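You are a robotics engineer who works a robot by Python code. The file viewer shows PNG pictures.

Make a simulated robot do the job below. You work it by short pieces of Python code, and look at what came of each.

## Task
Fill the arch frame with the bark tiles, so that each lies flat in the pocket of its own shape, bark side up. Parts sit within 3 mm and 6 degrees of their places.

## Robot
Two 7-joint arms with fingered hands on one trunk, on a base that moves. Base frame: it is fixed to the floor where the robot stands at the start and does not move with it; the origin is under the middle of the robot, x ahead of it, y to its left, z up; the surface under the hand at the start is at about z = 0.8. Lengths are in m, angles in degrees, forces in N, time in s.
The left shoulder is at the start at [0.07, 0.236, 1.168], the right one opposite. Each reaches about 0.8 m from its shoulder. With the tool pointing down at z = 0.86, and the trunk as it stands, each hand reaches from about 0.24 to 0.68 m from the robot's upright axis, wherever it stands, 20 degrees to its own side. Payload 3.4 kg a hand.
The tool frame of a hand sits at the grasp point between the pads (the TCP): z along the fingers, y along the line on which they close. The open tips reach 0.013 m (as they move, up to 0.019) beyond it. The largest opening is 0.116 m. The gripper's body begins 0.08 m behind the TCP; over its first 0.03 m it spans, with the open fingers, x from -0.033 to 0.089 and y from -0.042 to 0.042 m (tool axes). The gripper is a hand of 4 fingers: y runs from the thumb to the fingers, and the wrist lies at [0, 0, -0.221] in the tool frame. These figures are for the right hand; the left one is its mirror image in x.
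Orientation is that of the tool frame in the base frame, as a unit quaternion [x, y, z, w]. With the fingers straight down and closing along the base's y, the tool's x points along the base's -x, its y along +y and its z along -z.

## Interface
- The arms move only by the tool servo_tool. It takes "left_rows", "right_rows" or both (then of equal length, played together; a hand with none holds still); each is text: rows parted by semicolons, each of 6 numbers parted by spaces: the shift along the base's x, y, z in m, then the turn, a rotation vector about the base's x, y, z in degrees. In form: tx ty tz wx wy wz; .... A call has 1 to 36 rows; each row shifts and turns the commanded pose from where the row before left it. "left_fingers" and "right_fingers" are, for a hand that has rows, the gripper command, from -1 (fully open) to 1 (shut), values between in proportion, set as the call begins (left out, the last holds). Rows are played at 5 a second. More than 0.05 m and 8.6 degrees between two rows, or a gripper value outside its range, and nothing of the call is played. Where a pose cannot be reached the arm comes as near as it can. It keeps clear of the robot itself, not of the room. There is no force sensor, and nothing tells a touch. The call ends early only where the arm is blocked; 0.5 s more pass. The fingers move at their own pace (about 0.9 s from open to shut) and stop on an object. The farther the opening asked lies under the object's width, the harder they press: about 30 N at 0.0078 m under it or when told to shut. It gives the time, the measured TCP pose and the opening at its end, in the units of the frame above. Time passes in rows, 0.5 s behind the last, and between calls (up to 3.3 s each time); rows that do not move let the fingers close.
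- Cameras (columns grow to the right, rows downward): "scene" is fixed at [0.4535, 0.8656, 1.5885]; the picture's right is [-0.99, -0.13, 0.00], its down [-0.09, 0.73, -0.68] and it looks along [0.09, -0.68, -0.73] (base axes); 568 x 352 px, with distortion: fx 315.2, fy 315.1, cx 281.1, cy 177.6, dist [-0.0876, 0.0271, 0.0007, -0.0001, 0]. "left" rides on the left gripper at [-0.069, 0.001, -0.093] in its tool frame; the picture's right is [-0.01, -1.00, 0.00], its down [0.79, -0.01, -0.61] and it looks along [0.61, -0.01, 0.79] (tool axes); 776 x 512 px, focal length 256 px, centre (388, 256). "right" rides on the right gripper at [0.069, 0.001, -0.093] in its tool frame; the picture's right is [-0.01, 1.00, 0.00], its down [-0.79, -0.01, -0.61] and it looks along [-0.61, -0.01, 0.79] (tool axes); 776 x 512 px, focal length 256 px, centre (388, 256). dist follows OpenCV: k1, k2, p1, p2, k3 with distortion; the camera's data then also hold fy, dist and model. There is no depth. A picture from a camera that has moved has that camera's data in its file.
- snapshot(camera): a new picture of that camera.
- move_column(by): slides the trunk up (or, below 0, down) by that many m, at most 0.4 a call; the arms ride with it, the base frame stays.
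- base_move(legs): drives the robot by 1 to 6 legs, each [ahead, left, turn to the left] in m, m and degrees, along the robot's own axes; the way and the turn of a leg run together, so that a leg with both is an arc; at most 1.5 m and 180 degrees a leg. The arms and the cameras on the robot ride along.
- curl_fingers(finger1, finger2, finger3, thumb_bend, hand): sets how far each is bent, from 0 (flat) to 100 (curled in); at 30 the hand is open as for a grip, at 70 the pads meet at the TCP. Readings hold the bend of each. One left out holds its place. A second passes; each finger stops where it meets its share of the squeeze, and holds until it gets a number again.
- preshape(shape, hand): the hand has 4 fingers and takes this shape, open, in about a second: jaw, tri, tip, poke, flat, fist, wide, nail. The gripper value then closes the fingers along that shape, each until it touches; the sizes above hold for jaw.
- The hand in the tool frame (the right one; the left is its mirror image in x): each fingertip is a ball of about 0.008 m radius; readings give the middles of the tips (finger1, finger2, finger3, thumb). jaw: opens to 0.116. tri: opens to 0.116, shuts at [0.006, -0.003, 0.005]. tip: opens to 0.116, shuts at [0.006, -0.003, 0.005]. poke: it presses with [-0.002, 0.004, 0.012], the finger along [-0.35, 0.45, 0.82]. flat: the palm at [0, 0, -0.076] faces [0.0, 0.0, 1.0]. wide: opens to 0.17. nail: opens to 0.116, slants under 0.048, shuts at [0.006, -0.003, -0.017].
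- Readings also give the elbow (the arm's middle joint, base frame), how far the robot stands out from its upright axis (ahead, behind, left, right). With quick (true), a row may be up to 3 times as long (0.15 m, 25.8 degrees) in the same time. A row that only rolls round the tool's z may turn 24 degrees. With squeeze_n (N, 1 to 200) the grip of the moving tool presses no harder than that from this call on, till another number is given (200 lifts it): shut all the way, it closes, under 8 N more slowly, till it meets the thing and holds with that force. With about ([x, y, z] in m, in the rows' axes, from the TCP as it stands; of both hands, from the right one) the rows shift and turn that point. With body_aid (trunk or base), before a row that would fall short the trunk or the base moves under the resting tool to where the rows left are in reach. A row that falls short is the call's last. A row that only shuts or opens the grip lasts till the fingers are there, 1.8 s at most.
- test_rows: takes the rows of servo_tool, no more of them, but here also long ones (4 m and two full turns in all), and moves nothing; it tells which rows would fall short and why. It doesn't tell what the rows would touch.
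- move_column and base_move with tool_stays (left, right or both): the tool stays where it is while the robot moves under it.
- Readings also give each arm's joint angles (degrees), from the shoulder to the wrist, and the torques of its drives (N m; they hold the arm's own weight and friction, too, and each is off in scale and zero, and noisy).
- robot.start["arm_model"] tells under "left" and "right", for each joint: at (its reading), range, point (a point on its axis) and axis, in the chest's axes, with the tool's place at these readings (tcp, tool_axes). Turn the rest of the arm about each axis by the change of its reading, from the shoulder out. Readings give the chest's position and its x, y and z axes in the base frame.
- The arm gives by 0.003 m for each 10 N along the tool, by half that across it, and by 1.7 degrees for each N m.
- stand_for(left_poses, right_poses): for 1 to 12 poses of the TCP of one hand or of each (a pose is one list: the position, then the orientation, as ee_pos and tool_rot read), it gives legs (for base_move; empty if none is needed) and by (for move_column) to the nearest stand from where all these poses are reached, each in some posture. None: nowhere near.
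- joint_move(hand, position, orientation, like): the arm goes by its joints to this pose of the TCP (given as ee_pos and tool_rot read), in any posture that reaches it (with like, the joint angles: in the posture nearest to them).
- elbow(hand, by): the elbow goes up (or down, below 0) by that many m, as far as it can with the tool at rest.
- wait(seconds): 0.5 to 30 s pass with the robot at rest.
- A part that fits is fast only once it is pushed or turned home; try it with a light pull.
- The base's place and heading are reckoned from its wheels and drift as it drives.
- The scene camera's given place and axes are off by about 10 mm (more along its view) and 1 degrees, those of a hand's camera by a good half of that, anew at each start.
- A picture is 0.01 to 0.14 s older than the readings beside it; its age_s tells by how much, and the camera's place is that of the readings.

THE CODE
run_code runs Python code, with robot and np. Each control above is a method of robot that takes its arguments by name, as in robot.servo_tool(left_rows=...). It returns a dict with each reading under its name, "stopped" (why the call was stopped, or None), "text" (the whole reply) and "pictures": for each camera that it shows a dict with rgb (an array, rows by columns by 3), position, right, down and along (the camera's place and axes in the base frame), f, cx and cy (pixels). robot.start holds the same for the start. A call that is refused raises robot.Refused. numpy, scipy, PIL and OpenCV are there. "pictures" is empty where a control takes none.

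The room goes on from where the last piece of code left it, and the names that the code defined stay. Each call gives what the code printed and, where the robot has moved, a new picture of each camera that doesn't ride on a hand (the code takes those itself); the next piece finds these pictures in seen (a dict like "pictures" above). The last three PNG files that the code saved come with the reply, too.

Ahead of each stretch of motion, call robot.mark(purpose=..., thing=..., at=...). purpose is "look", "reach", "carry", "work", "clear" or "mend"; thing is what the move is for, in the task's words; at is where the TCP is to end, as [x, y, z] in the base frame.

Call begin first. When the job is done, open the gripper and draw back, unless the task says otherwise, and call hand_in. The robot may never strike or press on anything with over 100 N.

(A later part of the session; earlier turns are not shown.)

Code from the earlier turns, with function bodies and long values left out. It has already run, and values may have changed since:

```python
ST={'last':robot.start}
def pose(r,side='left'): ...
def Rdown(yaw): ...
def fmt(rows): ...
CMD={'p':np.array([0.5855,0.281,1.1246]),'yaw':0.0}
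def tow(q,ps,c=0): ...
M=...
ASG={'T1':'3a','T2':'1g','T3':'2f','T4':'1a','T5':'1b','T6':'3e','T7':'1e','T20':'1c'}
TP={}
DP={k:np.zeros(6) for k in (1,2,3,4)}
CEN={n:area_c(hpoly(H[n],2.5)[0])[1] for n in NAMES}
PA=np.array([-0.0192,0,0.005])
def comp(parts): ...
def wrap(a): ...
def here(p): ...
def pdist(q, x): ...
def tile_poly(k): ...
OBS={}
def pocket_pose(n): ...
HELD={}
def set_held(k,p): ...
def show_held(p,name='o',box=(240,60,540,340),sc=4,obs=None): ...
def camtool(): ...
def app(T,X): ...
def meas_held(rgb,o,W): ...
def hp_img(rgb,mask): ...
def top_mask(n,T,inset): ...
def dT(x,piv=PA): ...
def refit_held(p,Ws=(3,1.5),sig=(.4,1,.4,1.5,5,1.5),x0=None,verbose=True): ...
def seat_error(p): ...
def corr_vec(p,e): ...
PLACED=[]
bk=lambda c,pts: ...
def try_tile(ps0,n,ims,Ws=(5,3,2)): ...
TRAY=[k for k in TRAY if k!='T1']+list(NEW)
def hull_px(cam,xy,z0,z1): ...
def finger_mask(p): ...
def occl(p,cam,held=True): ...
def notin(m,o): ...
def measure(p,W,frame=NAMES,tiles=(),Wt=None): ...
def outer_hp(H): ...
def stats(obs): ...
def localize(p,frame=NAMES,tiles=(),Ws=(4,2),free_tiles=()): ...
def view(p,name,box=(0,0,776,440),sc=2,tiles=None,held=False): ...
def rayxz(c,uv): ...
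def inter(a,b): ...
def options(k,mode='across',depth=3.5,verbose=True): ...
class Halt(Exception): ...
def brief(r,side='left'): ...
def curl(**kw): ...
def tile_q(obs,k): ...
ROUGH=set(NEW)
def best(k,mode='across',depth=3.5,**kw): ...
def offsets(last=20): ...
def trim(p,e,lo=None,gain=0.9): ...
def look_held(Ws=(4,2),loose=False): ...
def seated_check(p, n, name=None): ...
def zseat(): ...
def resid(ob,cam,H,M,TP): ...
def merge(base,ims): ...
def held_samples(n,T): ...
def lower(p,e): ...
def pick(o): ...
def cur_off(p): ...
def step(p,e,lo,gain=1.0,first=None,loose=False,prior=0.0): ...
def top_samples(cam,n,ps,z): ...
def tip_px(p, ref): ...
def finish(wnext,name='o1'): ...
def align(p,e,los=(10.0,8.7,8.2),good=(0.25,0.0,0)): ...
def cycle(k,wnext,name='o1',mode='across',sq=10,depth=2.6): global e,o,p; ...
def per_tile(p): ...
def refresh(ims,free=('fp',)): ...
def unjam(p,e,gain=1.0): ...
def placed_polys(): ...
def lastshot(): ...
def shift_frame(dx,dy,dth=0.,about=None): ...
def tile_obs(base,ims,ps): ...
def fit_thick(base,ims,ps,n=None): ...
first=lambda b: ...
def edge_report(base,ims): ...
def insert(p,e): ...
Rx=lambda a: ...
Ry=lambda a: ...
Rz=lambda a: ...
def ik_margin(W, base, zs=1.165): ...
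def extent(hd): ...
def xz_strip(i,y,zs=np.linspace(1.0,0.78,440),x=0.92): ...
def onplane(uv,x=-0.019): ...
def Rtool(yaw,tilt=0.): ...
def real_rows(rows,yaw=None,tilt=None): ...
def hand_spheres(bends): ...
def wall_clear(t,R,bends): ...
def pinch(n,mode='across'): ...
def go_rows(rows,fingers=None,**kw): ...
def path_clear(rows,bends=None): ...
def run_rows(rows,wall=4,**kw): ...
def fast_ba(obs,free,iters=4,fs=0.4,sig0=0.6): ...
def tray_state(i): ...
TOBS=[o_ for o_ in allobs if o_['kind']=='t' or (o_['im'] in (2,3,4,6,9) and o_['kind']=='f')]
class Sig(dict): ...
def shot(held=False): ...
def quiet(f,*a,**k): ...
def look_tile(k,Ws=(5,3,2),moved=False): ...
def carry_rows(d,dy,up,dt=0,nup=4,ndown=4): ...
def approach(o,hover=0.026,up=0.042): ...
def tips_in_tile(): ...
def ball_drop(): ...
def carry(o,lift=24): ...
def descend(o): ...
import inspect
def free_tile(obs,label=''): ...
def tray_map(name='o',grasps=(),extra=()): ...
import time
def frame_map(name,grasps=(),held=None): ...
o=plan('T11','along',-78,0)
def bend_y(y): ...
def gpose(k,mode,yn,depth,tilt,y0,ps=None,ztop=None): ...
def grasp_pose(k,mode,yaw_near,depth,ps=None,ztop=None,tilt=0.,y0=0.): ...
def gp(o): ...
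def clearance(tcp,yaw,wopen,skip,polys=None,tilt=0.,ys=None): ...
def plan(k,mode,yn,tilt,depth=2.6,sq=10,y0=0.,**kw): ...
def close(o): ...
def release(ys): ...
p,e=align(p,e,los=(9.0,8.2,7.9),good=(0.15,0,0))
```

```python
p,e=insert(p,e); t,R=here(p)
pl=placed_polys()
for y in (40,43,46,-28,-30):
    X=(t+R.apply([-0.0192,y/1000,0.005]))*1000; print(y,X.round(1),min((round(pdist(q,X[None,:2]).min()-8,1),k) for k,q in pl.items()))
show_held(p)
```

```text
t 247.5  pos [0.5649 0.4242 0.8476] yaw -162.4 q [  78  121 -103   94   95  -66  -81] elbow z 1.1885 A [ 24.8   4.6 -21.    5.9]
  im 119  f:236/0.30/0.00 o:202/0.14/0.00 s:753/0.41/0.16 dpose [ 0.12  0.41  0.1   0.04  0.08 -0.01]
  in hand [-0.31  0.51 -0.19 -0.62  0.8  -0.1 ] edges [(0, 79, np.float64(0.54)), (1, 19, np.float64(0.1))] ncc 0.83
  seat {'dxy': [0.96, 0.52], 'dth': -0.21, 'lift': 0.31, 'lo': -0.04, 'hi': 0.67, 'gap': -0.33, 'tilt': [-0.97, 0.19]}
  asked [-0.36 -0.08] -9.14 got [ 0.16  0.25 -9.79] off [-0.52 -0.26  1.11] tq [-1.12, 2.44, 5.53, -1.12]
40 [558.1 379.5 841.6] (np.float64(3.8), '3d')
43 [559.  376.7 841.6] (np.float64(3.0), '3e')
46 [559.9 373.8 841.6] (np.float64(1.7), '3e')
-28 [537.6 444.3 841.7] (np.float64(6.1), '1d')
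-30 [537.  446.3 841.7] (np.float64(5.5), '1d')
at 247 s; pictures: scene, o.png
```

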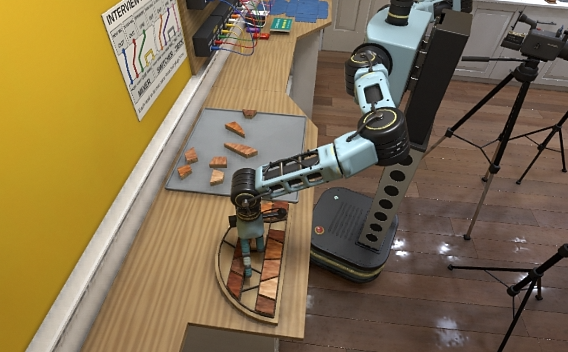

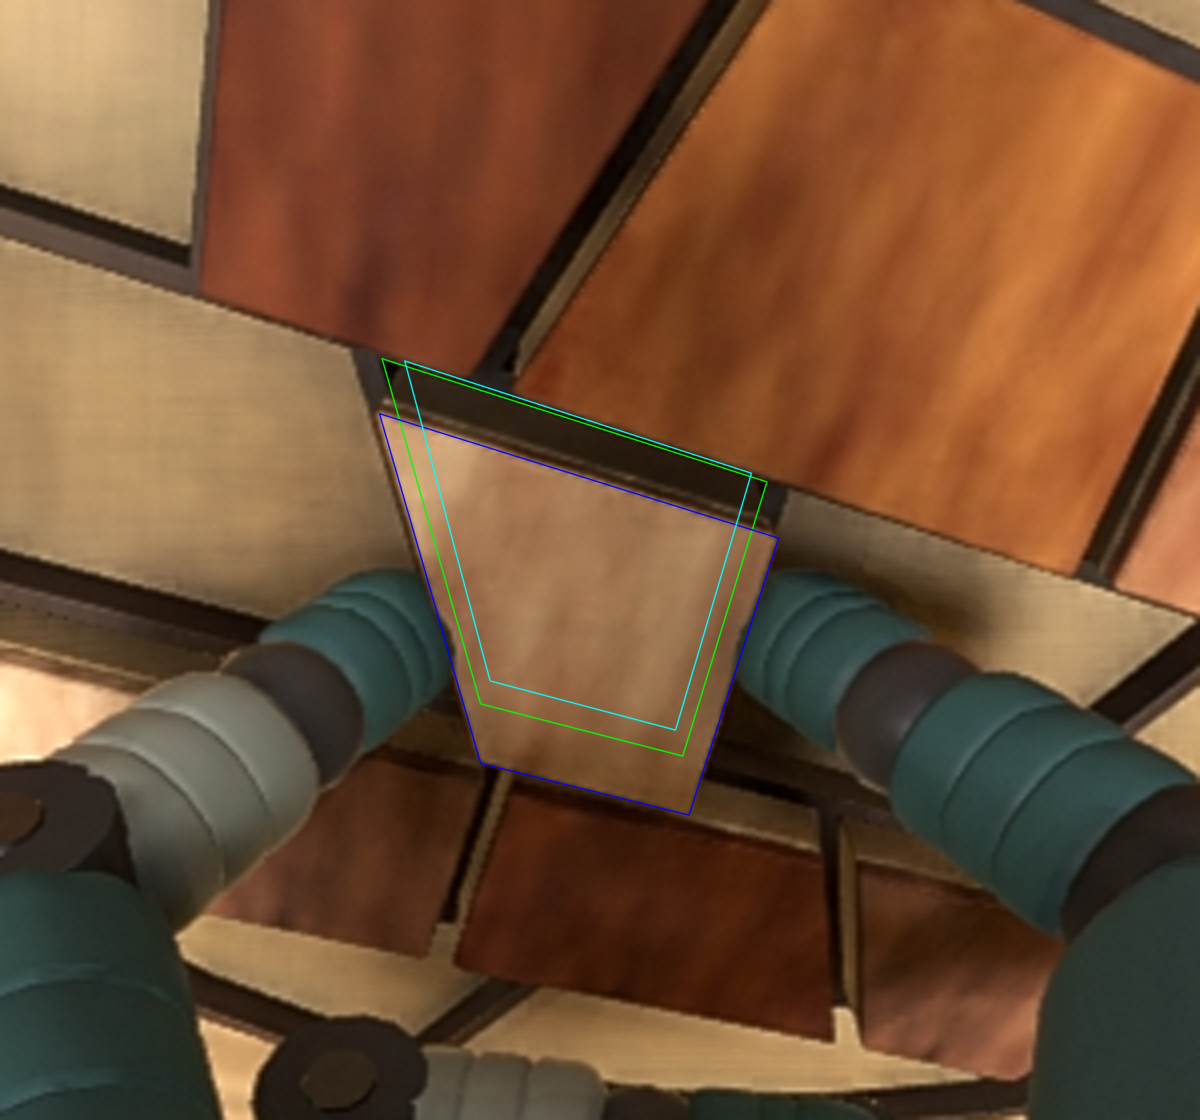

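```python
p=finish((44,-26.5),'o1')
tips=np.array(ST['last']['left_fingertips'])*1000; y0=tips[0,1]-8-20.7-4.2; print(y0)
o=plan('T17','across',-55,-10,y0=y0,yp=90)
```

```text
t 248.7  pos [0.5649 0.4243 0.8477] yaw -162.4 q [  78  121 -103   94   95  -66  -81] elbow z 1.1885 A [ 42.2   5.1 -27.3   4.5]
  im 120  f:226/0.32/0.01 o:206/0.14/0.00 s:861/0.34/0.15 dpose [ 0.13  0.41  0.09  0.06  0.08 -0.  ]
  seated 2d off [0.1  0.36 0.03] n 63 mad 0.1 out 0.0
  free fit 2d dz -0.1 tilt [0. 0.] mad 0.09
9.300000000000004
plan T17 1f across pick [0.828 0.169 0.824] -55 place [0.513 0.332 0.842] 90 w 41.4 side gaps 4.2 7.9 tray clear (25.0, 'T16') frame clear (8.9, '2f') wall 6.6 left hand would fall short: row 10, 11 (row 10: joint 2, 7 at its end (1 is at the shoulder); short by 0.025 m and 10.0 degrees; another posture of the arm reaches the last pose; with body_aid the rob
at 249 s; pictures: scene, o1.png
```

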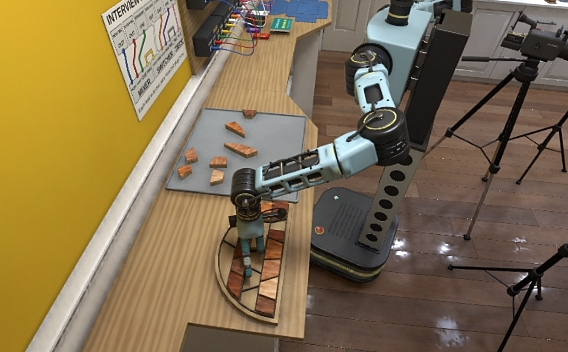

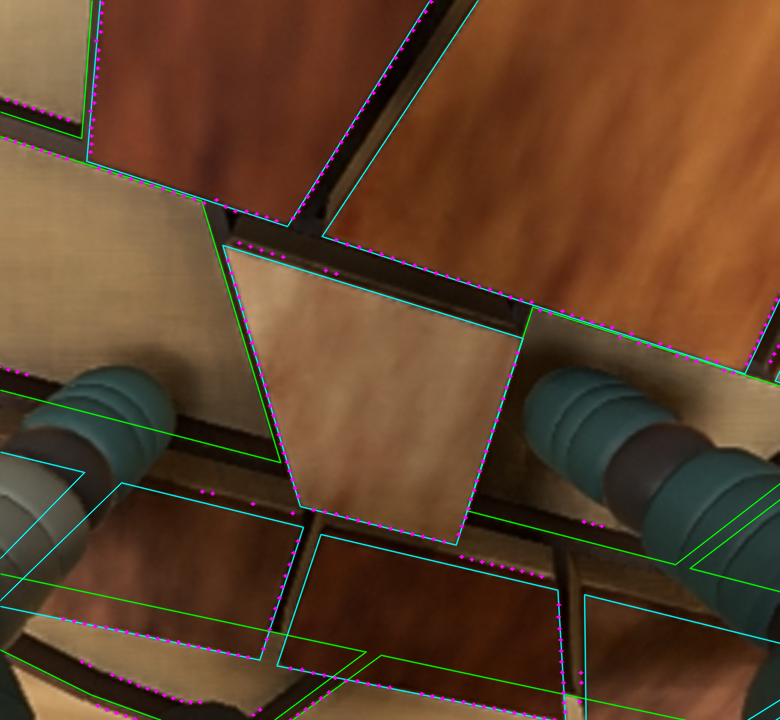

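```python
def test_path(pts,full=False):
    prev=(CMD['p'],CMD['yaw'],CMD['tilt']); rows=[]
    for q in pts:
        m=1+int(abs(q[1]-prev[1])//40); rows+=[np.r_[(q[0]-prev[0])/m,0,(q[2]-prev[2])/m,(q[1]-prev[1])/m]]*m; prev=q
    txt=robot.test_rows(left_rows=fmt(real_rows(rows)))['text']
    return txt if full else txt.split('\n')[0][:330]
print(CMD)
for k in ('T17','T16'):
 for yp in (90,-270):
  for tilt in (-10,0,10):
    n=ASG[k]; tg,yg,w=gpose(k,'across',-57,2.6,tilt,10); tp,_,_=gpose(k,'across',yp,2.6,tilt,10,pocket_pose(n),zseat())
    print(k,yp,tilt,tp.round(3),test_path([(CMD['p']+[0,0,0.035],CMD['yaw'],CMD['tilt']),(np.r_[tg[:2],0.885],yg,tilt),(tg,yg,tilt),(tg+[0,0,0.06],yg,tilt),(np.r_[tp[:2],tg[2]+0.06],yp,tilt),(tp,yp,tilt)]))
print(robot.start['arm_model']['left'])
```

```text
{'p': array([0.56486806, 0.42370453, 0.84552995]), 'yaw': np.float64(-162.27069072699803), 'tilt': np.float64(0.0)}
T17 90 -10 [0.513 0.332 0.842] left hand would fall short: row 10, 11 (row 10: joint 2, 7 at its end (1 is at the shoulder); short by 0.024 m and 10.0 degrees; another posture of the arm reaches the last pose; with body_aid the robot looks for a place from which the rows are in reach)
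T17 90 0 [0.513 0.332 0.846] every row is in reach
T17 90 10 [0.513 0.334 0.849] every row is in reach
T17 -270 -10 [0.513 0.332 0.842] every row is in reach
T17 -270 0 [0.513 0.332 0.846] every row is in reach
T17 -270 10 [0.513 0.334 0.849] left hand would fall short: row 12, 13 (row 12: joint 7 at its end (1 is at the shoulder); short by 0.014 m and 9.0 degrees; another posture of the arm reaches the last pose; with body_aid the robot looks for a place from which the rows are in reach)
T16 90 -10 [0.557 0.346 0.842] every row is in reach
T16 90 0 [0.557 0.347 0.846] every row is in reach
T16 90 10 [0.557 0.348 0.849] every row is in reach
T16 -270 -10 [0.557 0.346 0.842] every row is in reach
T16 -270 0 [0.557 0.347 0.846] left hand would fall short: row 13 (row 13: joint 7 at its end (1 is at the shoulder); short by 0.027 m and 1.0 degrees; another posture of the arm reaches the last pose; with body_aid the robot looks for a place from which the rows are in reach)
T16 -270 10 [0.557 0.348 0.849] left hand would fall short: row 12, 13 (row 12: joint 7 at its end (1 is at the shoulder); short by 0.015 m and 9.0 degrees; another posture of the arm reaches the last pose; with body_aid the robot looks for a place from which the rows are in reach)
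{'at': [102.66, 59.63, -73.39, 101.97, 102.98, -115.23, 136.25], 'range': [[-66.0, 170.0], [-23.0, 147.0], [-147.0, 147.0], [2.0, 144.0], [-164.0, 164.0], [-115.0, 115.0], [-172.0, 172.0]], 'point': [[0.0667, 0.1686, 0.0004], [0.0667, 0.2355, 0.0004], [0.1071, 0.3063, 0.0096], [0.2228, 0.4576, 0.0444], [0.3017, 0.4154, 0.092], [0.4305, 0.2806, 0.1804], [0.4308, 0.2806, 0.1254]], 'axis': [[0.0, -1.0, -0.0005], [-0.2219, -0.0005, 0.9751], [-0.493, -0.8627, -0.1126], [0.4531, -0.1441, -0.8797], [-0.6243, 0.6532, -0.4285], [-0.7219, -0.692, -0.0031], [-0.0041, -0.0002, 1.0]], 'slides': [False, False, False, False, False, False, False], 'tcp': [0.4314, 0.2807, -0.041], 'tool_axes': [[-1.0, -0.0007, -0.0041], [-0.0007, 1.0, 0.0002], [0.0041, 0.0002, -1.0]]}
at 249 s; pictures: scene
```

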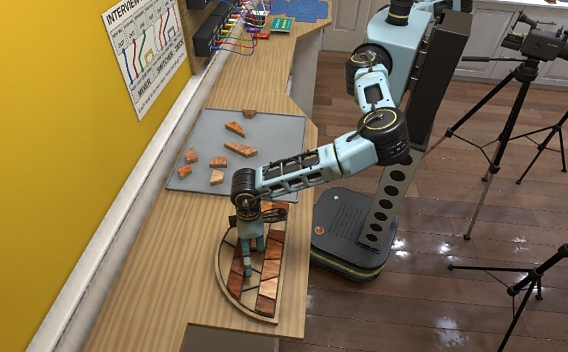

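```python
for k in ('T17','T16'):
 for tilt in (-15,-12,-10,-5,0):
  out=[]
  for yp in (90,93,96,100,105,-270,-273,-276,-280,-285):
    n=ASG[k]; tg,yg,w=gpose(k,'across',-57,2.6,tilt,10); tp,_,_=gpose(k,'across',yp,2.6,tilt,10,pocket_pose(n),zseat())
    s=test_path([(CMD['p']+[0,0,0.035],CMD['yaw'],CMD['tilt']),(np.r_[tg[:2],0.885],yg,tilt),(tg,yg,tilt),(tg+[0,0,0.06],yg,tilt),(np.r_[tp[:2],tg[2]+0.06],yp,tilt),(tp,yp,tilt)])
    if s.startswith('every'): out.append(yp)
  X3=(tg+Rtool(yg,tilt).apply([0.0192,-0.0949,-0.014]))*1000; c3=min((round(pdist(tile_poly(j),X3[None,:2]).min(),1),j) for j in TRAY)
  print(k,tilt,out,'finger3',X3.round(),c3,'wall',round(min(wall_clear(tg+[0,0,dz],Rtool(yg,tilt),ST['last']['left_bend']) for dz in (0,0.026,0.05)),1))
```

```text
T17 -15 [-270, -273, -276, -280, -285] finger3 [737. 133. 831.] (np.float64(11.9), 'T18') wall 9.5
T17 -12 [-270, -273, -276, -280, -285] finger3 [738. 132. 833.] (np.float64(11.5), 'T18') wall 8.1
T17 -10 [-270, -273, -276, -280, -285] finger3 [738. 132. 834.] (np.float64(11.1), 'T18') wall 7.2
T17 -5 [90, 93, 96, 100, 105, -270, -273, -276] finger3 [738. 131. 838.] (np.float64(10.1), 'T18') wall 4.8
T17 0 [90, 93, 96, 100, 105, -270] finger3 [739. 130. 841.] (np.float64(8.7), 'T18') wall 2.5
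T16 -15 [-270, -273, -276, -280, -285] finger3 [737.  69. 831.] (np.float64(13.7), 'T18') wall 5.7
T16 -12 [90, -270, -273, -276, -280, -285] finger3 [737.  69. 833.] (np.float64(14.2), 'T18') wall 4.4
T16 -10 [90, 93, 96, 100, -270, -273, -276, -280] finger3 [738.  68. 834.] (np.float64(14.5), 'T18') wall 3.6
T16 -5 [90, 93, 96, 100, 105, -270, -273, -276] finger3 [738.  67. 838.] (np.float64(15.6), 'T18') wall 1.5
T16 0 [90, 93, 96, 100, 105] finger3 [739.  66. 841.] (np.float64(17.0), 'T18') wall -0.6
at 249 s; pictures: scene
```

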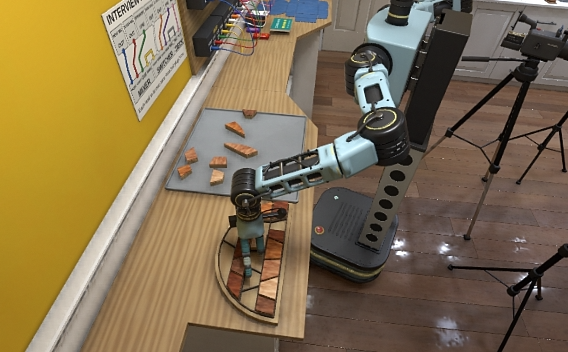

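```python
o=plan('T17','across',-55,-13,y0=9.5,yp=-270)
print(len(carry_rows(np.array([-0.32,0.16,0.04]),-215,0.06)))
p=approach(o); view(p,'o',sc=1.8); print(wall_clear(*here(p),ST['last']['left_bend']))
```

```text
plan T17 1f across pick [0.828 0.169 0.823] -55 place [0.513 0.332 0.841] -270 w 41.4 side gaps 4.0 8.1 tray clear (25.0, 'T16') frame clear (8.9, '2f') wall 8.1 every row is in reach
37
 t 254.3  pos [0.8294 0.1683 0.851 ] yaw -54.8 q [ 72  70 -86  67  98 -66  50] elbow z 1.1366 A [ 44.4   4.6 -27.3   4.5]
  im 121  t:369/0.26/0.07 dpose [-0.81  0.58 -0.06  0.06 -0.01  0.06] T17 1f moved [-0.47 -0.04  0.06] fit 53 0.38 4
7.825858747942681
at 254 s; pictures: scene, o.png
```

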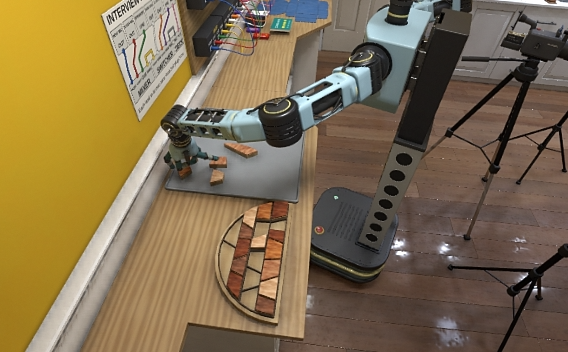

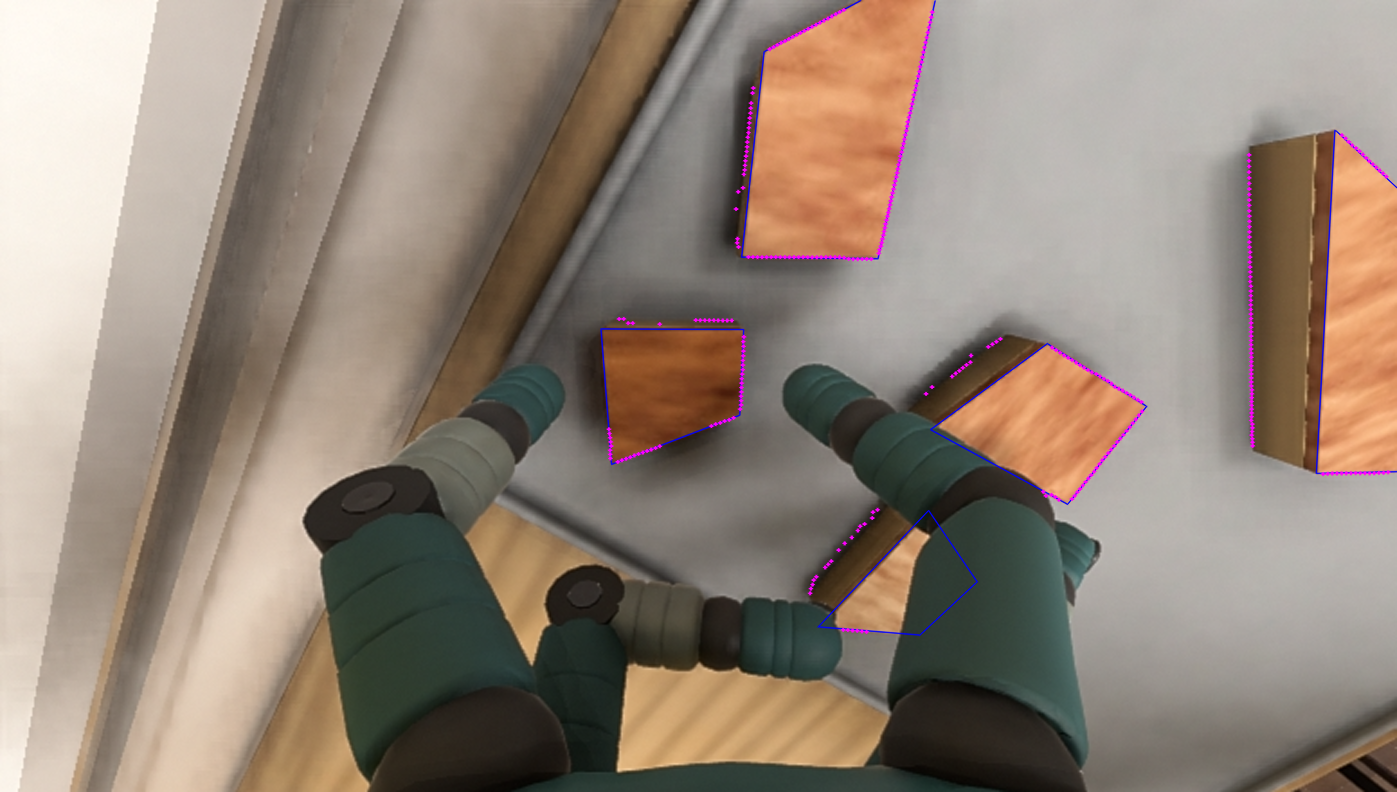

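```python
o['y0']=11.0
p=descend(o); view(p,'o',box=(230,100,520,330),sc=4)
```

```text
 t 255.5  pos [0.825  0.1689 0.8227] yaw -54.8 q [ 69  69 -86  66  98 -63  49] elbow z 1.1281 A [ 44.4   4.6 -27.3   4.5]
  im 122  t:368/0.27/0.09 dpose [-0.35  0.68  0.93 -0.05 -0.    0.05] T17 1f moved [-0.15 -0.06 -0.06] fit 62 0.32 4
  grasp error (tool axes) [-1.12  0.88  0.47] -0.23 off [-2.51  0.12  2.34]
at 255 s; pictures: scene, o.png
```

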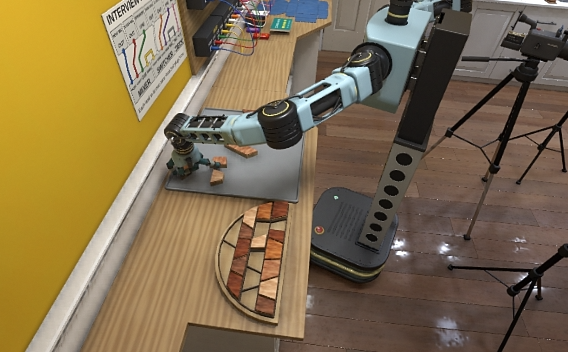

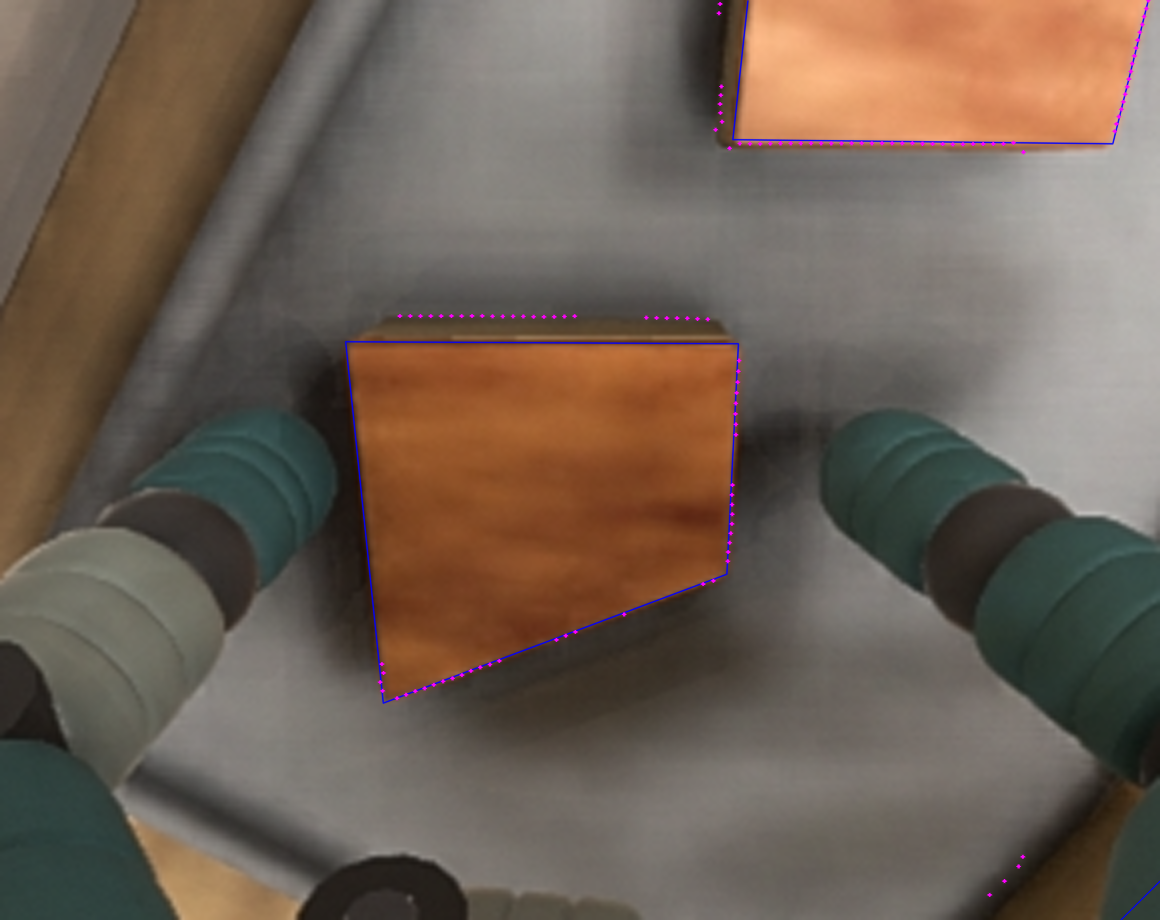

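```python
def look_tile(k,Ws=(5,3,2),moved=False):
    p=shot(); old=TP[k].copy(); near=[t for t in TRAY if np.linalg.norm(TP[t][:2]-old[:2])<300]
    obs=quiet(localize,p,frame=[],tiles=near,Ws=Ws,free_tiles=[k]+[t for t in near if t in ROUGH]); d=TP[k]-old
    q=tile_q(obs,k)
    if q[0]<30 or q[2]<3: print(q); view(p,'o'); raise Halt('tile not found well')
    if moved or (k not in ROUGH and (np.linalg.norm(d[:2])>2 or abs(d[2])>1.5)):
        kk=k+'_%d'%len(TP); TP[kk]=old; ASG[kk]=ASG[k]
        for o_ in TOBS:
            if o_.get('k')==k: o_['k']=kk
    TOBS.extend(obs); quiet(fast_ba,TOBS,[],iters=2); p['obs']=obs; q=tile_q(obs,k)
    print('  im',p['id'],stats(obs),'dpose',DP[p['id']].round(2),k,ASG[k],'moved',(TP[k]-old).round(2),'fit',q[0],round(q[1],2),q[2])
    if q[1]>0.6: view(p,'o'); raise Halt('tile fits badly')
    return p
def carry_rows(d,dy,up,dt=0,nup=4,ndown=4):
    L=np.linalg.norm(d[:2]); n=max(4,int(np.ceil(max(L/0.046,np.hypot(dy,dt)/8.4)*1.25))); s=max(nup-2,0) if up>0.005 else 0
    if n>32:
        n=33; w=np.minimum(1,np.minimum(np.arange(1,n+1),np.arange(n,0,-1))/5.); w/=w.sum()
        rows=np.array(comp([(0,nup,[0,0,up,0,0,0]),(s+n-(ndown-3)-2,ndown,[0,0,d[2]-up,0,0,0])])); rows[s:s+n]+=w[:,None]*np.array([d[0],d[1],0,0,dt,dy]); return list(rows)
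    while True:
        parts=[(s,n,[d[0],d[1],0,0,dt,dy]),(0,nup,[0,0,up,0,0,0]),(max(s+n-(ndown-3),0),ndown,[0,0,d[2]-up,0,0,0])]
        rows=comp(parts); a=np.array(rows)
        if np.linalg.norm(a[:,:3],axis=1).max()<0.0495 and np.hypot(a[:,4],a[:,5]).max()<8.5: return rows
        n+=1
a=np.array(carry_rows(np.array([-0.32,0.16,0.04]),-215,0.06)); print(len(a),abs(a[:,5]).max(),a.sum(0))
o['y0']=11.9; p=close(o); show_held(p)
```

```text
37 8.391876220703125 [  -0.32    0.16    0.04    0.      0.   -215.  ]
 t 256.8  pos [0.8249 0.1687 0.8229] yaw -54.8 q [ 69  69 -86  66  98 -63  49] elbow z 1.1276 A [ 43.    5.1 -11.2   4.2]
  im 123  t:335/0.25/0.05 dpose [-0.24  0.65  0.92 -0.07  0.02  0.02] T17 1f moved [ 2.67  2.19 -1.21] fit 41 0.26 4
  squeeze 3.25 tips over top [-1.9 34.7  7.8 -1.2]
at 257 s; pictures: scene, o.png
```

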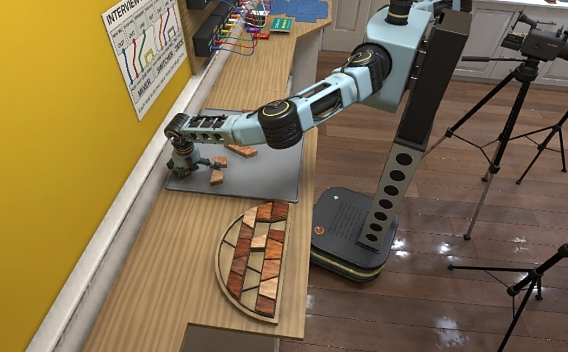

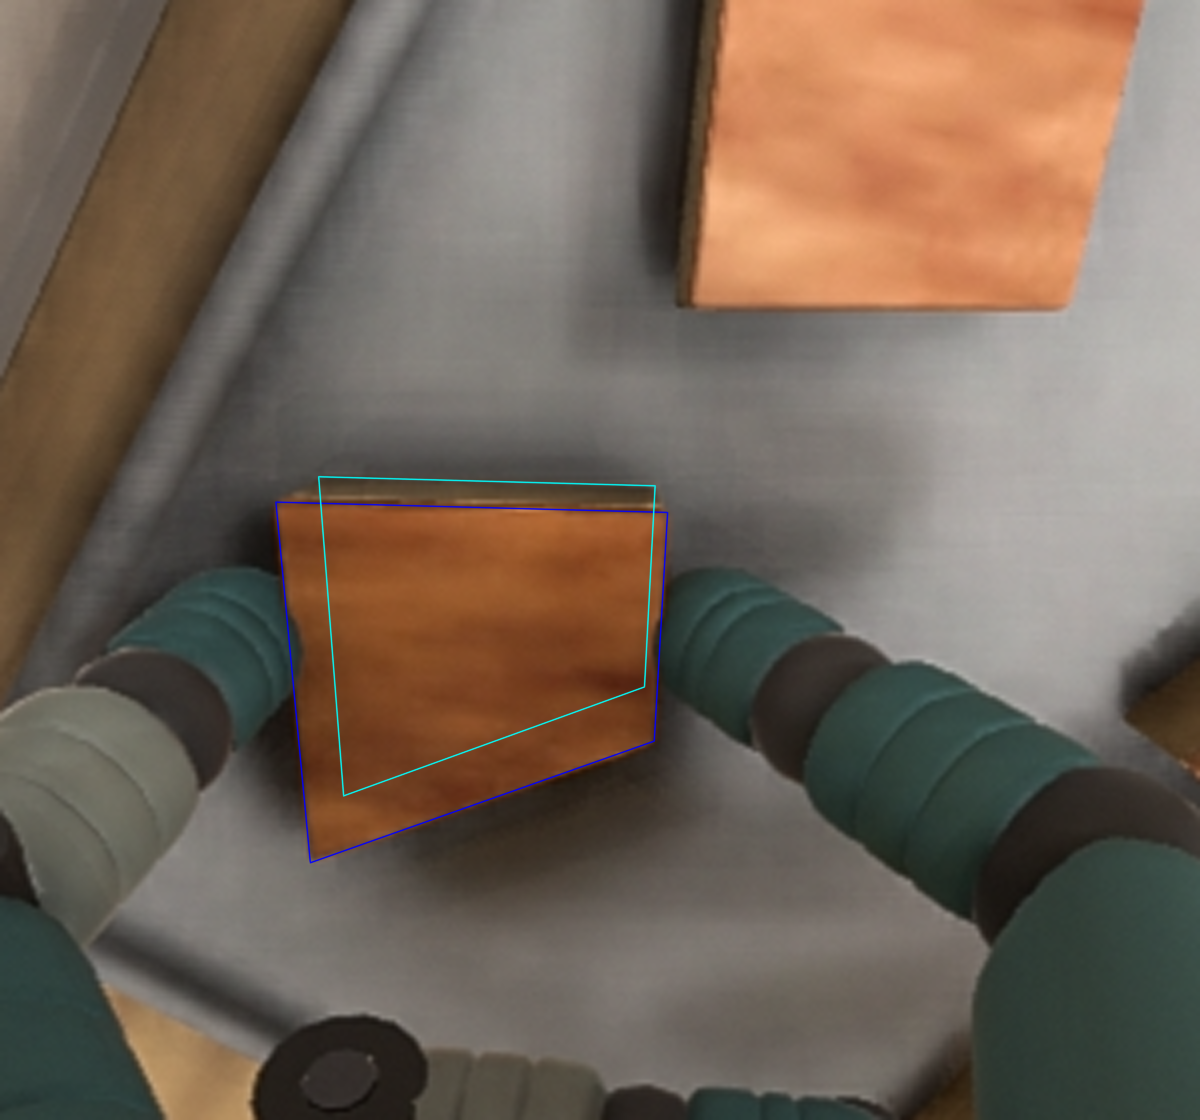

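```python
def carry_rows(d,dy,up,dt=0,nup=4,ndown=4):
    L=np.linalg.norm(d[:2]); n=max(4,int(np.ceil(max(L/0.046,np.hypot(dy,dt)/8.4)*1.25))); s=max(nup-2,0) if up>0.005 else 0
    if n>30:
        n=32; w=np.minimum(1,np.minimum(np.arange(1,n+1),np.arange(n,0,-1))/5.); w/=w.sum()
        rows=np.array(comp([(0,nup,[0,0,up,0,0,0]),(s+n-2,ndown,[0,0,d[2]-up,0,0,0])])); rows[s:s+n]+=w[:,None]*np.array([d[0],d[1],0,0,dt,dy]); return list(rows)
    while True:
        parts=[(s,n,[d[0],d[1],0,0,dt,dy]),(0,nup,[0,0,up,0,0,0]),(max(s+n-(ndown-3),0),ndown,[0,0,d[2]-up,0,0,0])]
        rows=comp(parts); a=np.array(rows)
        if np.linalg.norm(a[:,:3],axis=1).max()<0.0495 and np.hypot(a[:,4],a[:,5]).max()<8.5: return rows
        n+=1
a=np.array(carry_rows(np.array([-0.32,0.16,0.04]),-215,0.06)); print(len(a),abs(a[:,5]).max(),a.sum(0),a[-5:].round(4))
assert len(a)<=36
p,e=carry(o); show_held(p)
```

```text
36 7.678571428571428 [  -0.32    0.16    0.04    0.      0.   -215.  ] [[-0.0069  0.0034  0.      0.      0.     -4.6071]
 [-0.0046  0.0023 -0.0041  0.      0.     -3.0714]
 [-0.0023  0.0011 -0.0059  0.      0.     -1.5357]
 [ 0.      0.     -0.0059  0.      0.      0.    ]
 [ 0.      0.     -0.0041  0.      0.      0.    ]]
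 t 265.1  pos [0.5186 0.3312 0.8652] yaw 91.9 q [  70  130  -98  129   72  -69 -154] elbow z 1.2186 A [ 43.    5.1 -11.5   4. ]
  im 124  f:190/0.18/0.00 o:95/0.15/0.00 s:407/0.38/0.13 dpose [-0.7  -0.4   0.26  0.02  0.01 -0.02]
  in hand [-0.26  0.52 -0.83  1.09 -0.79 -0.18] edges [(0, 81, np.float64(0.31)), (2, 31, np.float64(0.27))] ncc 0.9
  seat {'dxy': [-1.73, -1.25], 'dth': 0.15, 'lift': 22.92, 'lo': 22.24, 'hi': 23.61, 'gap': -1.07, 'tilt': [-1.29, -0.58]}
at 265 s; pictures: scene, o.png
```

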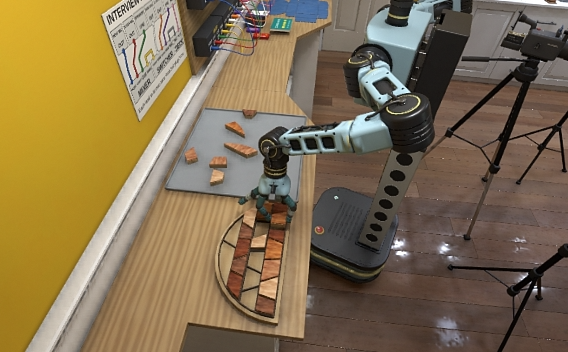

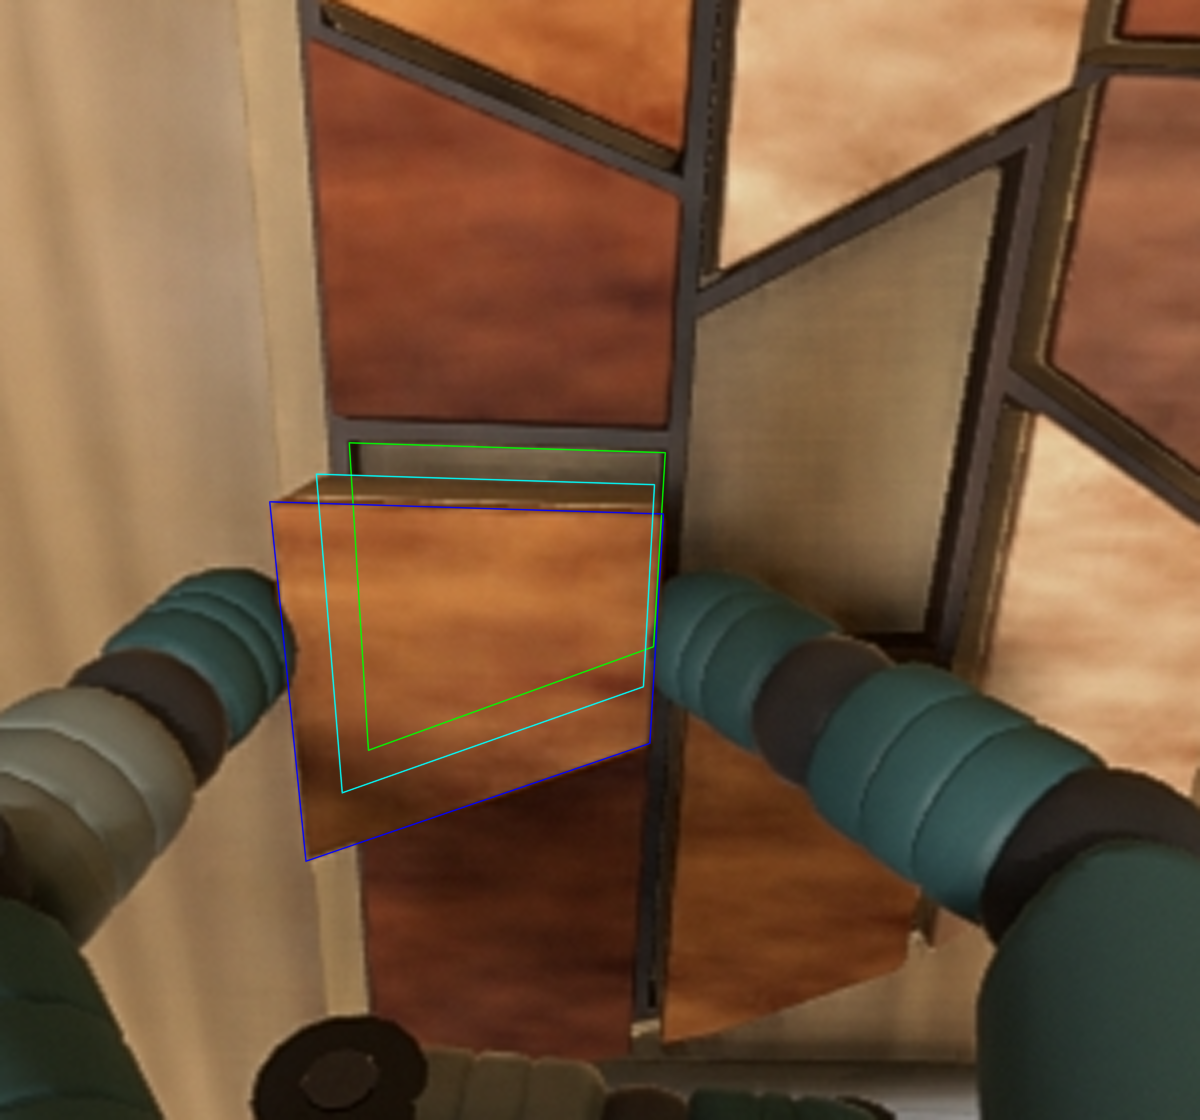

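```python
p,e=align(p,e,los=(9.0,8.2,7.9),good=(0.15,0,0)); show_held(p)
```

```text
t 266.0  pos [0.5195 0.3327 0.8522] yaw 91.2 q [  69  129 -100  128   71  -66 -153] elbow z 1.2139 A [ 43.    5.1 -11.5   4. ]
  im 125  f:186/0.25/0.00 o:93/0.22/0.00 s:429/0.25/0.04 dpose [ 0.03 -0.37 -0.22 -0.   -0.15  0.08]
  in hand [-0.03  0.52 -0.47  1.42  1.03 -0.33] edges [(0, 82, np.float64(0.37)), (2, 1, np.float64(1.7))] ncc 0.89
  seat {'dxy': [0.27, -0.42], 'dth': -0.25, 'lift': 9.0, 'lo': 8.0, 'hi': 9.85, 'gap': 0.16, 'tilt': [-1.79, 1.22]}
  asked [0.76 0.94] -13.24 got [  1.71   1.41 -13.52] off [-1.8  -0.07  0.29] tq [-2.06, 3.95, 4.76, -0.1]
at 266 s; pictures: scene, o.png
```

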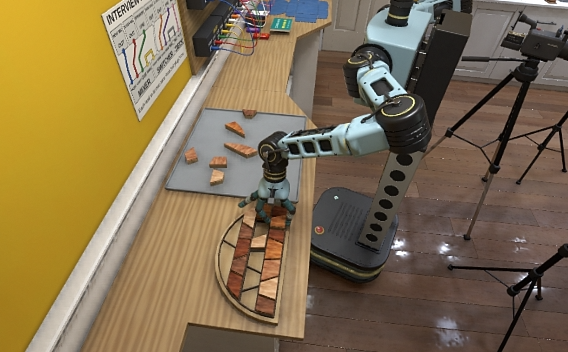

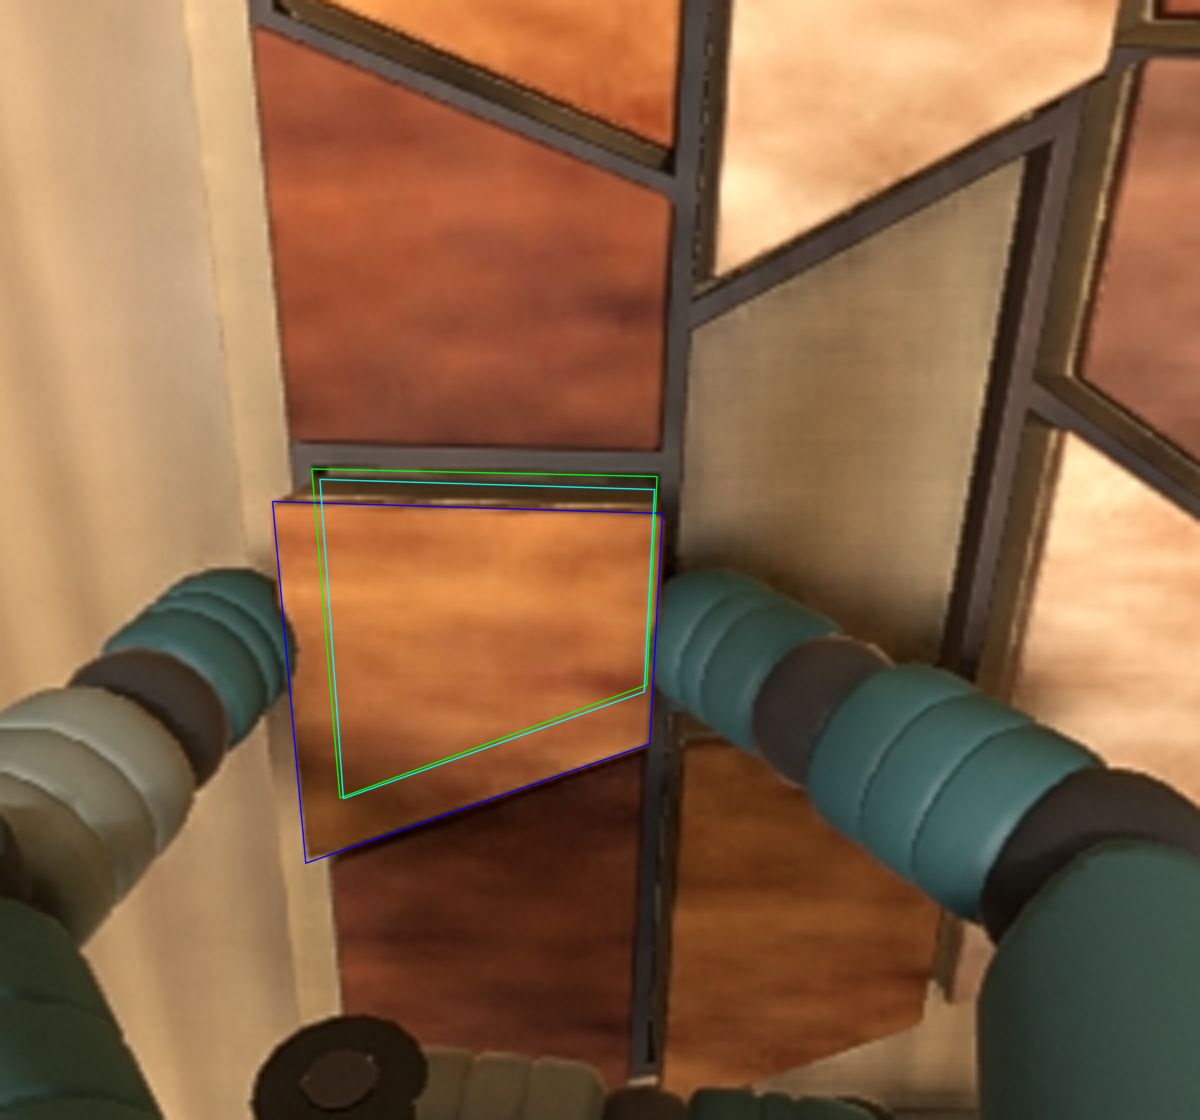

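```python
e['dxy']=np.array([0.2,-0.15]); p,e=insert(p,e); finish((48.5,-16.5),'o1')
```

```text
t 267.2  pos [0.5189 0.333  0.8456] yaw 91.2 q [  69  128 -101  127   70  -65 -152] elbow z 1.2175 A [ 43.    5.1 -11.5   4. ]
  im 126  f:194/0.19/0.00 o:101/0.23/0.00 s:448/0.28/0.03 dpose [-0.11 -0.32 -0.18 -0.01 -0.07  0.05]
  in hand [-0.08  0.55 -0.51  1.31  0.42 -0.28] edges [(0, 82, np.float64(0.27))] ncc 0.89
  seat {'dxy': [0.09, -0.61], 'dth': -0.26, 'lift': 2.45, 'lo': 1.7, 'hi': 3.16, 'gap': 0.04, 'tilt': [-1.61, 0.64]}
  asked [-0.1   0.16] -7.0 got [-0.09 -0.41 -6.6 ] off [-1.79 -0.63  0.68] tq [-1.84, 3.38, 4.88, -0.34]
 t 268.0  pos [0.5189 0.333  0.8456] yaw 91.2 q [  69  128 -101  127   70  -65 -152] elbow z 1.2175 A [ 47.9   3.9 -16.4   5.3]
  im 127  f:196/0.22/0.00 o:102/0.21/0.00 s:519/0.31/0.03 dpose [-0.16 -0.34 -0.14 -0.03 -0.05  0.05]
  seated 1f off [-0.45 -0.23  0.02] n 62 mad 0.29 out 0.0
  free fit 1f dz -0.86 tilt [ 0.2 -0.2] mad 0.17
at 268 s; pictures: scene, o1.png
```

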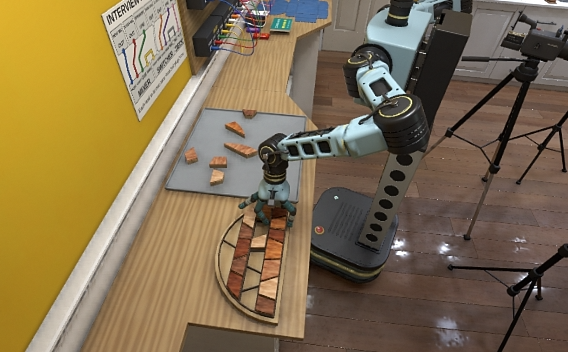

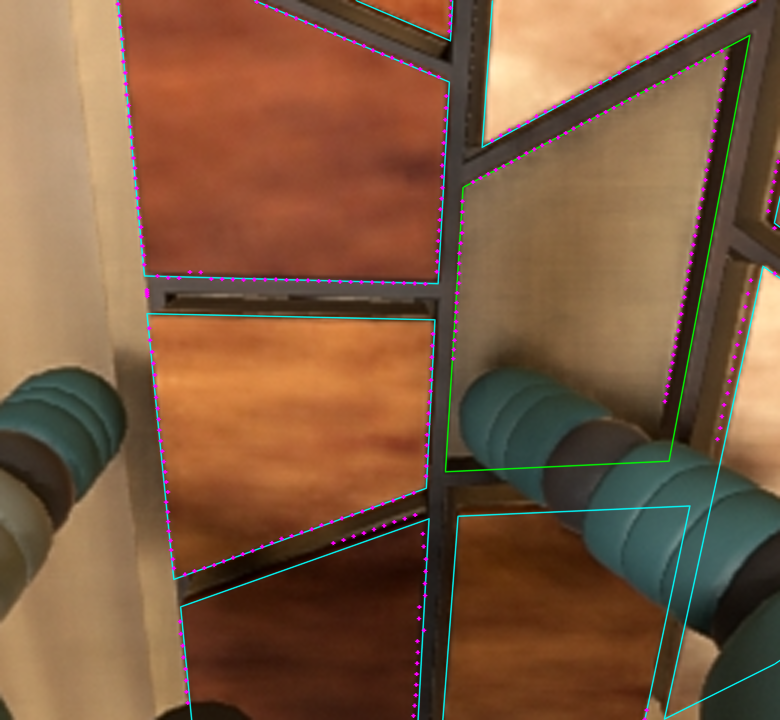

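```python
src=inspect.getsource(refit_held).replace('x0=None,verbose=True','x0=None,verbose=True,mu=0').replace('x/np.array(sig)]','(x-mu)/np.array(sig)]'); exec(src)
def look_held(Ws=(4,2),loose=False):
    p=shot(True); localize(p,Ws=Ws); kw={}
    if loose: kw=dict(Ws=(6,4,2,1.5),sig=(2,1,2,2,15,2))
    elif 'air' in HELD: kw=dict(mu=HELD['air'],sig=(.15,.4,.15,.4,.4,.5))
    refit_held(p,x0=HELD.get('x'),verbose=not loose,**kw)
    if loose: print('  in hand',HELD['x'].round(2),{k:round(float(v),2) for k,v in HELD['q'].items()})
    e=seat_error(p); p['e']=e; p['x']=HELD['x'].copy(); return p,e
def lift_min(): return 19.8-ball_drop()
t0=time.time(); refresh([106,113,120,127,110,117,124,125]); print(time.time()-t0)
for tilt in (0,):
    o=plan('T18','across',-172,tilt,depth=0.7,sq=8,y0=15.7,dmin=-1.0)
for k,yn in (('T19',-86),('T8',-178),('T14',-200),('T13',-217),('T14',-20),('T13',-37)): plan(k,'across',yn,0,depth=0.7,y0=12)
```

```text
f:2024/0.16/0.00 o:978/0.14/0.00 s:4053/0.23/0.04 fp [480.38 434.8    0.12] {'3a': [-0.27, -0.65, 0.25], '1a': [-0.52, 0.72, 0.08], '1b': [-0.76, 0.16, 0.01], '1c': [-0.57, 0.26, -0.01], '3e': [-0.76, 0.05, 0.02], '1e': [-0.44, 0.44, -0.17], '1g': [-0.43, -0.65, 0.03], '2f': [0.14, 0.74, -0.01], '3c': [-0.11, -0.55, 0.54], '3d': [-0.52, 0.4, -0.01], '1d': [-0.35, -0.05, -0.42], '3b': [-0.55, -0.94, -0.35], '2d': [0.01, 0.42, -0.13], '1f': [-0.66, -0.29, -0.03]}
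9.980514526367188
plan T18 2c across pick [0.757 0.121 0.829] -172 place [0.532 0.482 0.848] -90 w 37.4 side gaps 5.5 5.4 tray clear (3.4, 'T19') frame clear (-7.7, '1d') wall 100.8 every row is in reach
plan T19 2b across pick [0.714 0.193 0.829] -86 place [0.535 0.535 0.848] -90 w 37.4 side gaps 9.2 1.7 tray clear (44.6, 'T18') frame clear (-12.4, '1c') wall 116.2 every row is in reach
plan T8 2a across pick [ 0.711 -0.179  0.829] -178 place [0.559 0.547 0.848] -270 w 37.4 side gaps 9.2 1.7 tray clear (48.1, 'T13') frame clear (-12.2, '3a') wall 145.3 left hand would fall short: row 9, 10 (row 9: joint 7 at its end (1 is at the shoulder); short by 0.126 m and 15.0 degrees; another posture of the arm reaches the last pose; with body_aid the robot lo
plan T14 4a across pick [0.698 0.033 0.829] -200 place [0.611 0.49  0.848] -82 w 34.7 side gaps 10.5 3.0 tray clear (31.4, 'T18') frame clear (-10.5, '3c') wall 140.5 every row is in reach
plan T13 4b across pick [ 0.746 -0.092  0.829] -217 place [0.615 0.406 0.848] -97 w 31.3 side gaps 12.2 4.7 tray clear (43.0, 'T8') frame clear (-16.4, '3d') wall 70.2 every row is in reach
plan T14 4a across pick [0.653 0.024 0.829] -20 place [0.64  0.455 0.848] 98 w 34.7 side gaps 10.5 3.0 tray clear (25.7, 'T18') frame clear (-10.5, '3c') wall 150.8 every row is in reach
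plan T13 4b across pick [ 0.701 -0.088  0.829] -37 place [0.633 0.365 0.848] 83 w 31.3 side gaps 12.2 4.7 tray clear (48.9, 'T8') frame clear (-16.4, '3d') wall 114.1 every row is in reach
at 268 s; pictures: scene
```

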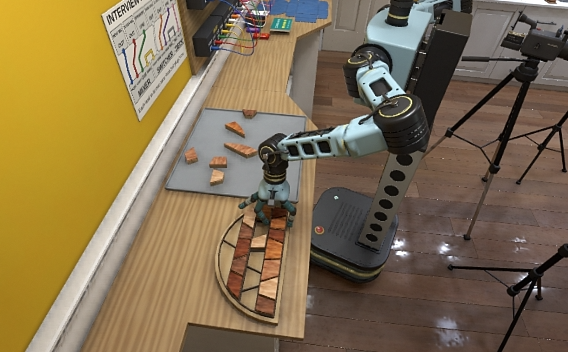

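```python
o=plan('T18','across',-172,0,depth=0.5,sq=8,y0=15.7,dmin=-1.0)
approach(o); p=descend(o); view(p,'o',box=(200,100,520,330),sc=3.5)
```

```text
plan T18 2c across pick [0.757 0.121 0.829] -172 place [0.532 0.482 0.848] -90 w 37.4 side gaps 5.5 5.4 tray clear (3.4, 'T19') frame clear (-7.7, '1d') wall 100.8 every row is in reach
 t 273.3  pos [0.7583 0.121  0.8548] yaw -171.9 q [ 76  72 -88  89  86 -78 -44] elbow z 1.1421 A [ 47.9   3.9 -16.4   5.3]
  im 128  t:467/0.21/0.00 dpose [-0.68 -1.29  0.86  0.01  0.01 -0.16] T18 2c moved [ 0.42  0.12 -0.02] fit 114 0.2 4
 t 274.6  pos [0.7575 0.1211 0.8326] yaw -171.9 q [ 73  71 -89  87  85 -75 -45] elbow z 1.1351 A [ 47.9   3.9 -16.4   5.3]
  im 129  t:426/0.18/0.01 dpose [ 0.07  0.49  0.26  0.08 -0.07 -0.06] T18 2c moved [ 0.03 -0.08  0.02] fit 133 0.29 4
  grasp error (tool axes) [0.53 0.51 1.57] -0.07 off [-1.87  0.2   2.73]
Traceback (most recent call last):
  File "code121", line 2, in <module>
    approach(o); p=descend(o); view(p,'o',box=(200,100,520,330),sc=3.5)
                   ~~~~~~~^^^
  File "code78", line 11, in descend
    if abs(e[0])>2.6 or abs(e[1])>3 or e[2]<-o.get('zlow',2.0) or o['depth']-e[2]<o.get('dmin',0.3): raise Halt('grasp off')
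                                                                                                     ^^^^^^^^^^^^^^^^^^^^^^^
Halt: grasp off
at 275 s; pictures: scene
```

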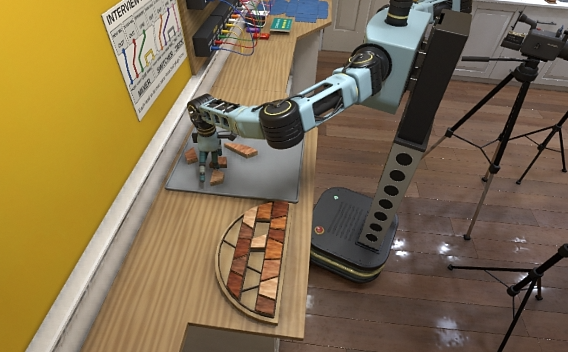

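```python
def trim(o,dz):
    run_rows([np.array([0,0,-dz/1000,0,0,0])]); p=look_tile(o['k'],Ws=(4,2)); tg,yg,w=gp(o); t,R=here(p); e=Rdown(yg).inv().apply(tg-t)*1000; o['e']=e
    print('  grasp error',e.round(2),'depth',round(o['depth']-e[2],2)); return p
p=trim(o,1.2); view(p,'o',box=(200,100,520,330),sc=3.5)
```

```text
t 275.2  pos [0.7579 0.1221 0.8297] yaw -171.9 q [ 73  70 -89  87  85 -75 -45] elbow z 1.1334 A [ 47.9   3.9 -16.4   5.3]
  im 130  t:427/0.20/0.00 dpose [ 0.39 -0.58  0.96  0.07 -0.1  -0.06] T18 2c moved [-0.15  0.07  0.03] fit 132 0.25 4
  grasp error [-0.09 -0.11  0.07] depth 0.43
at 275 s; pictures: scene, o.png
```

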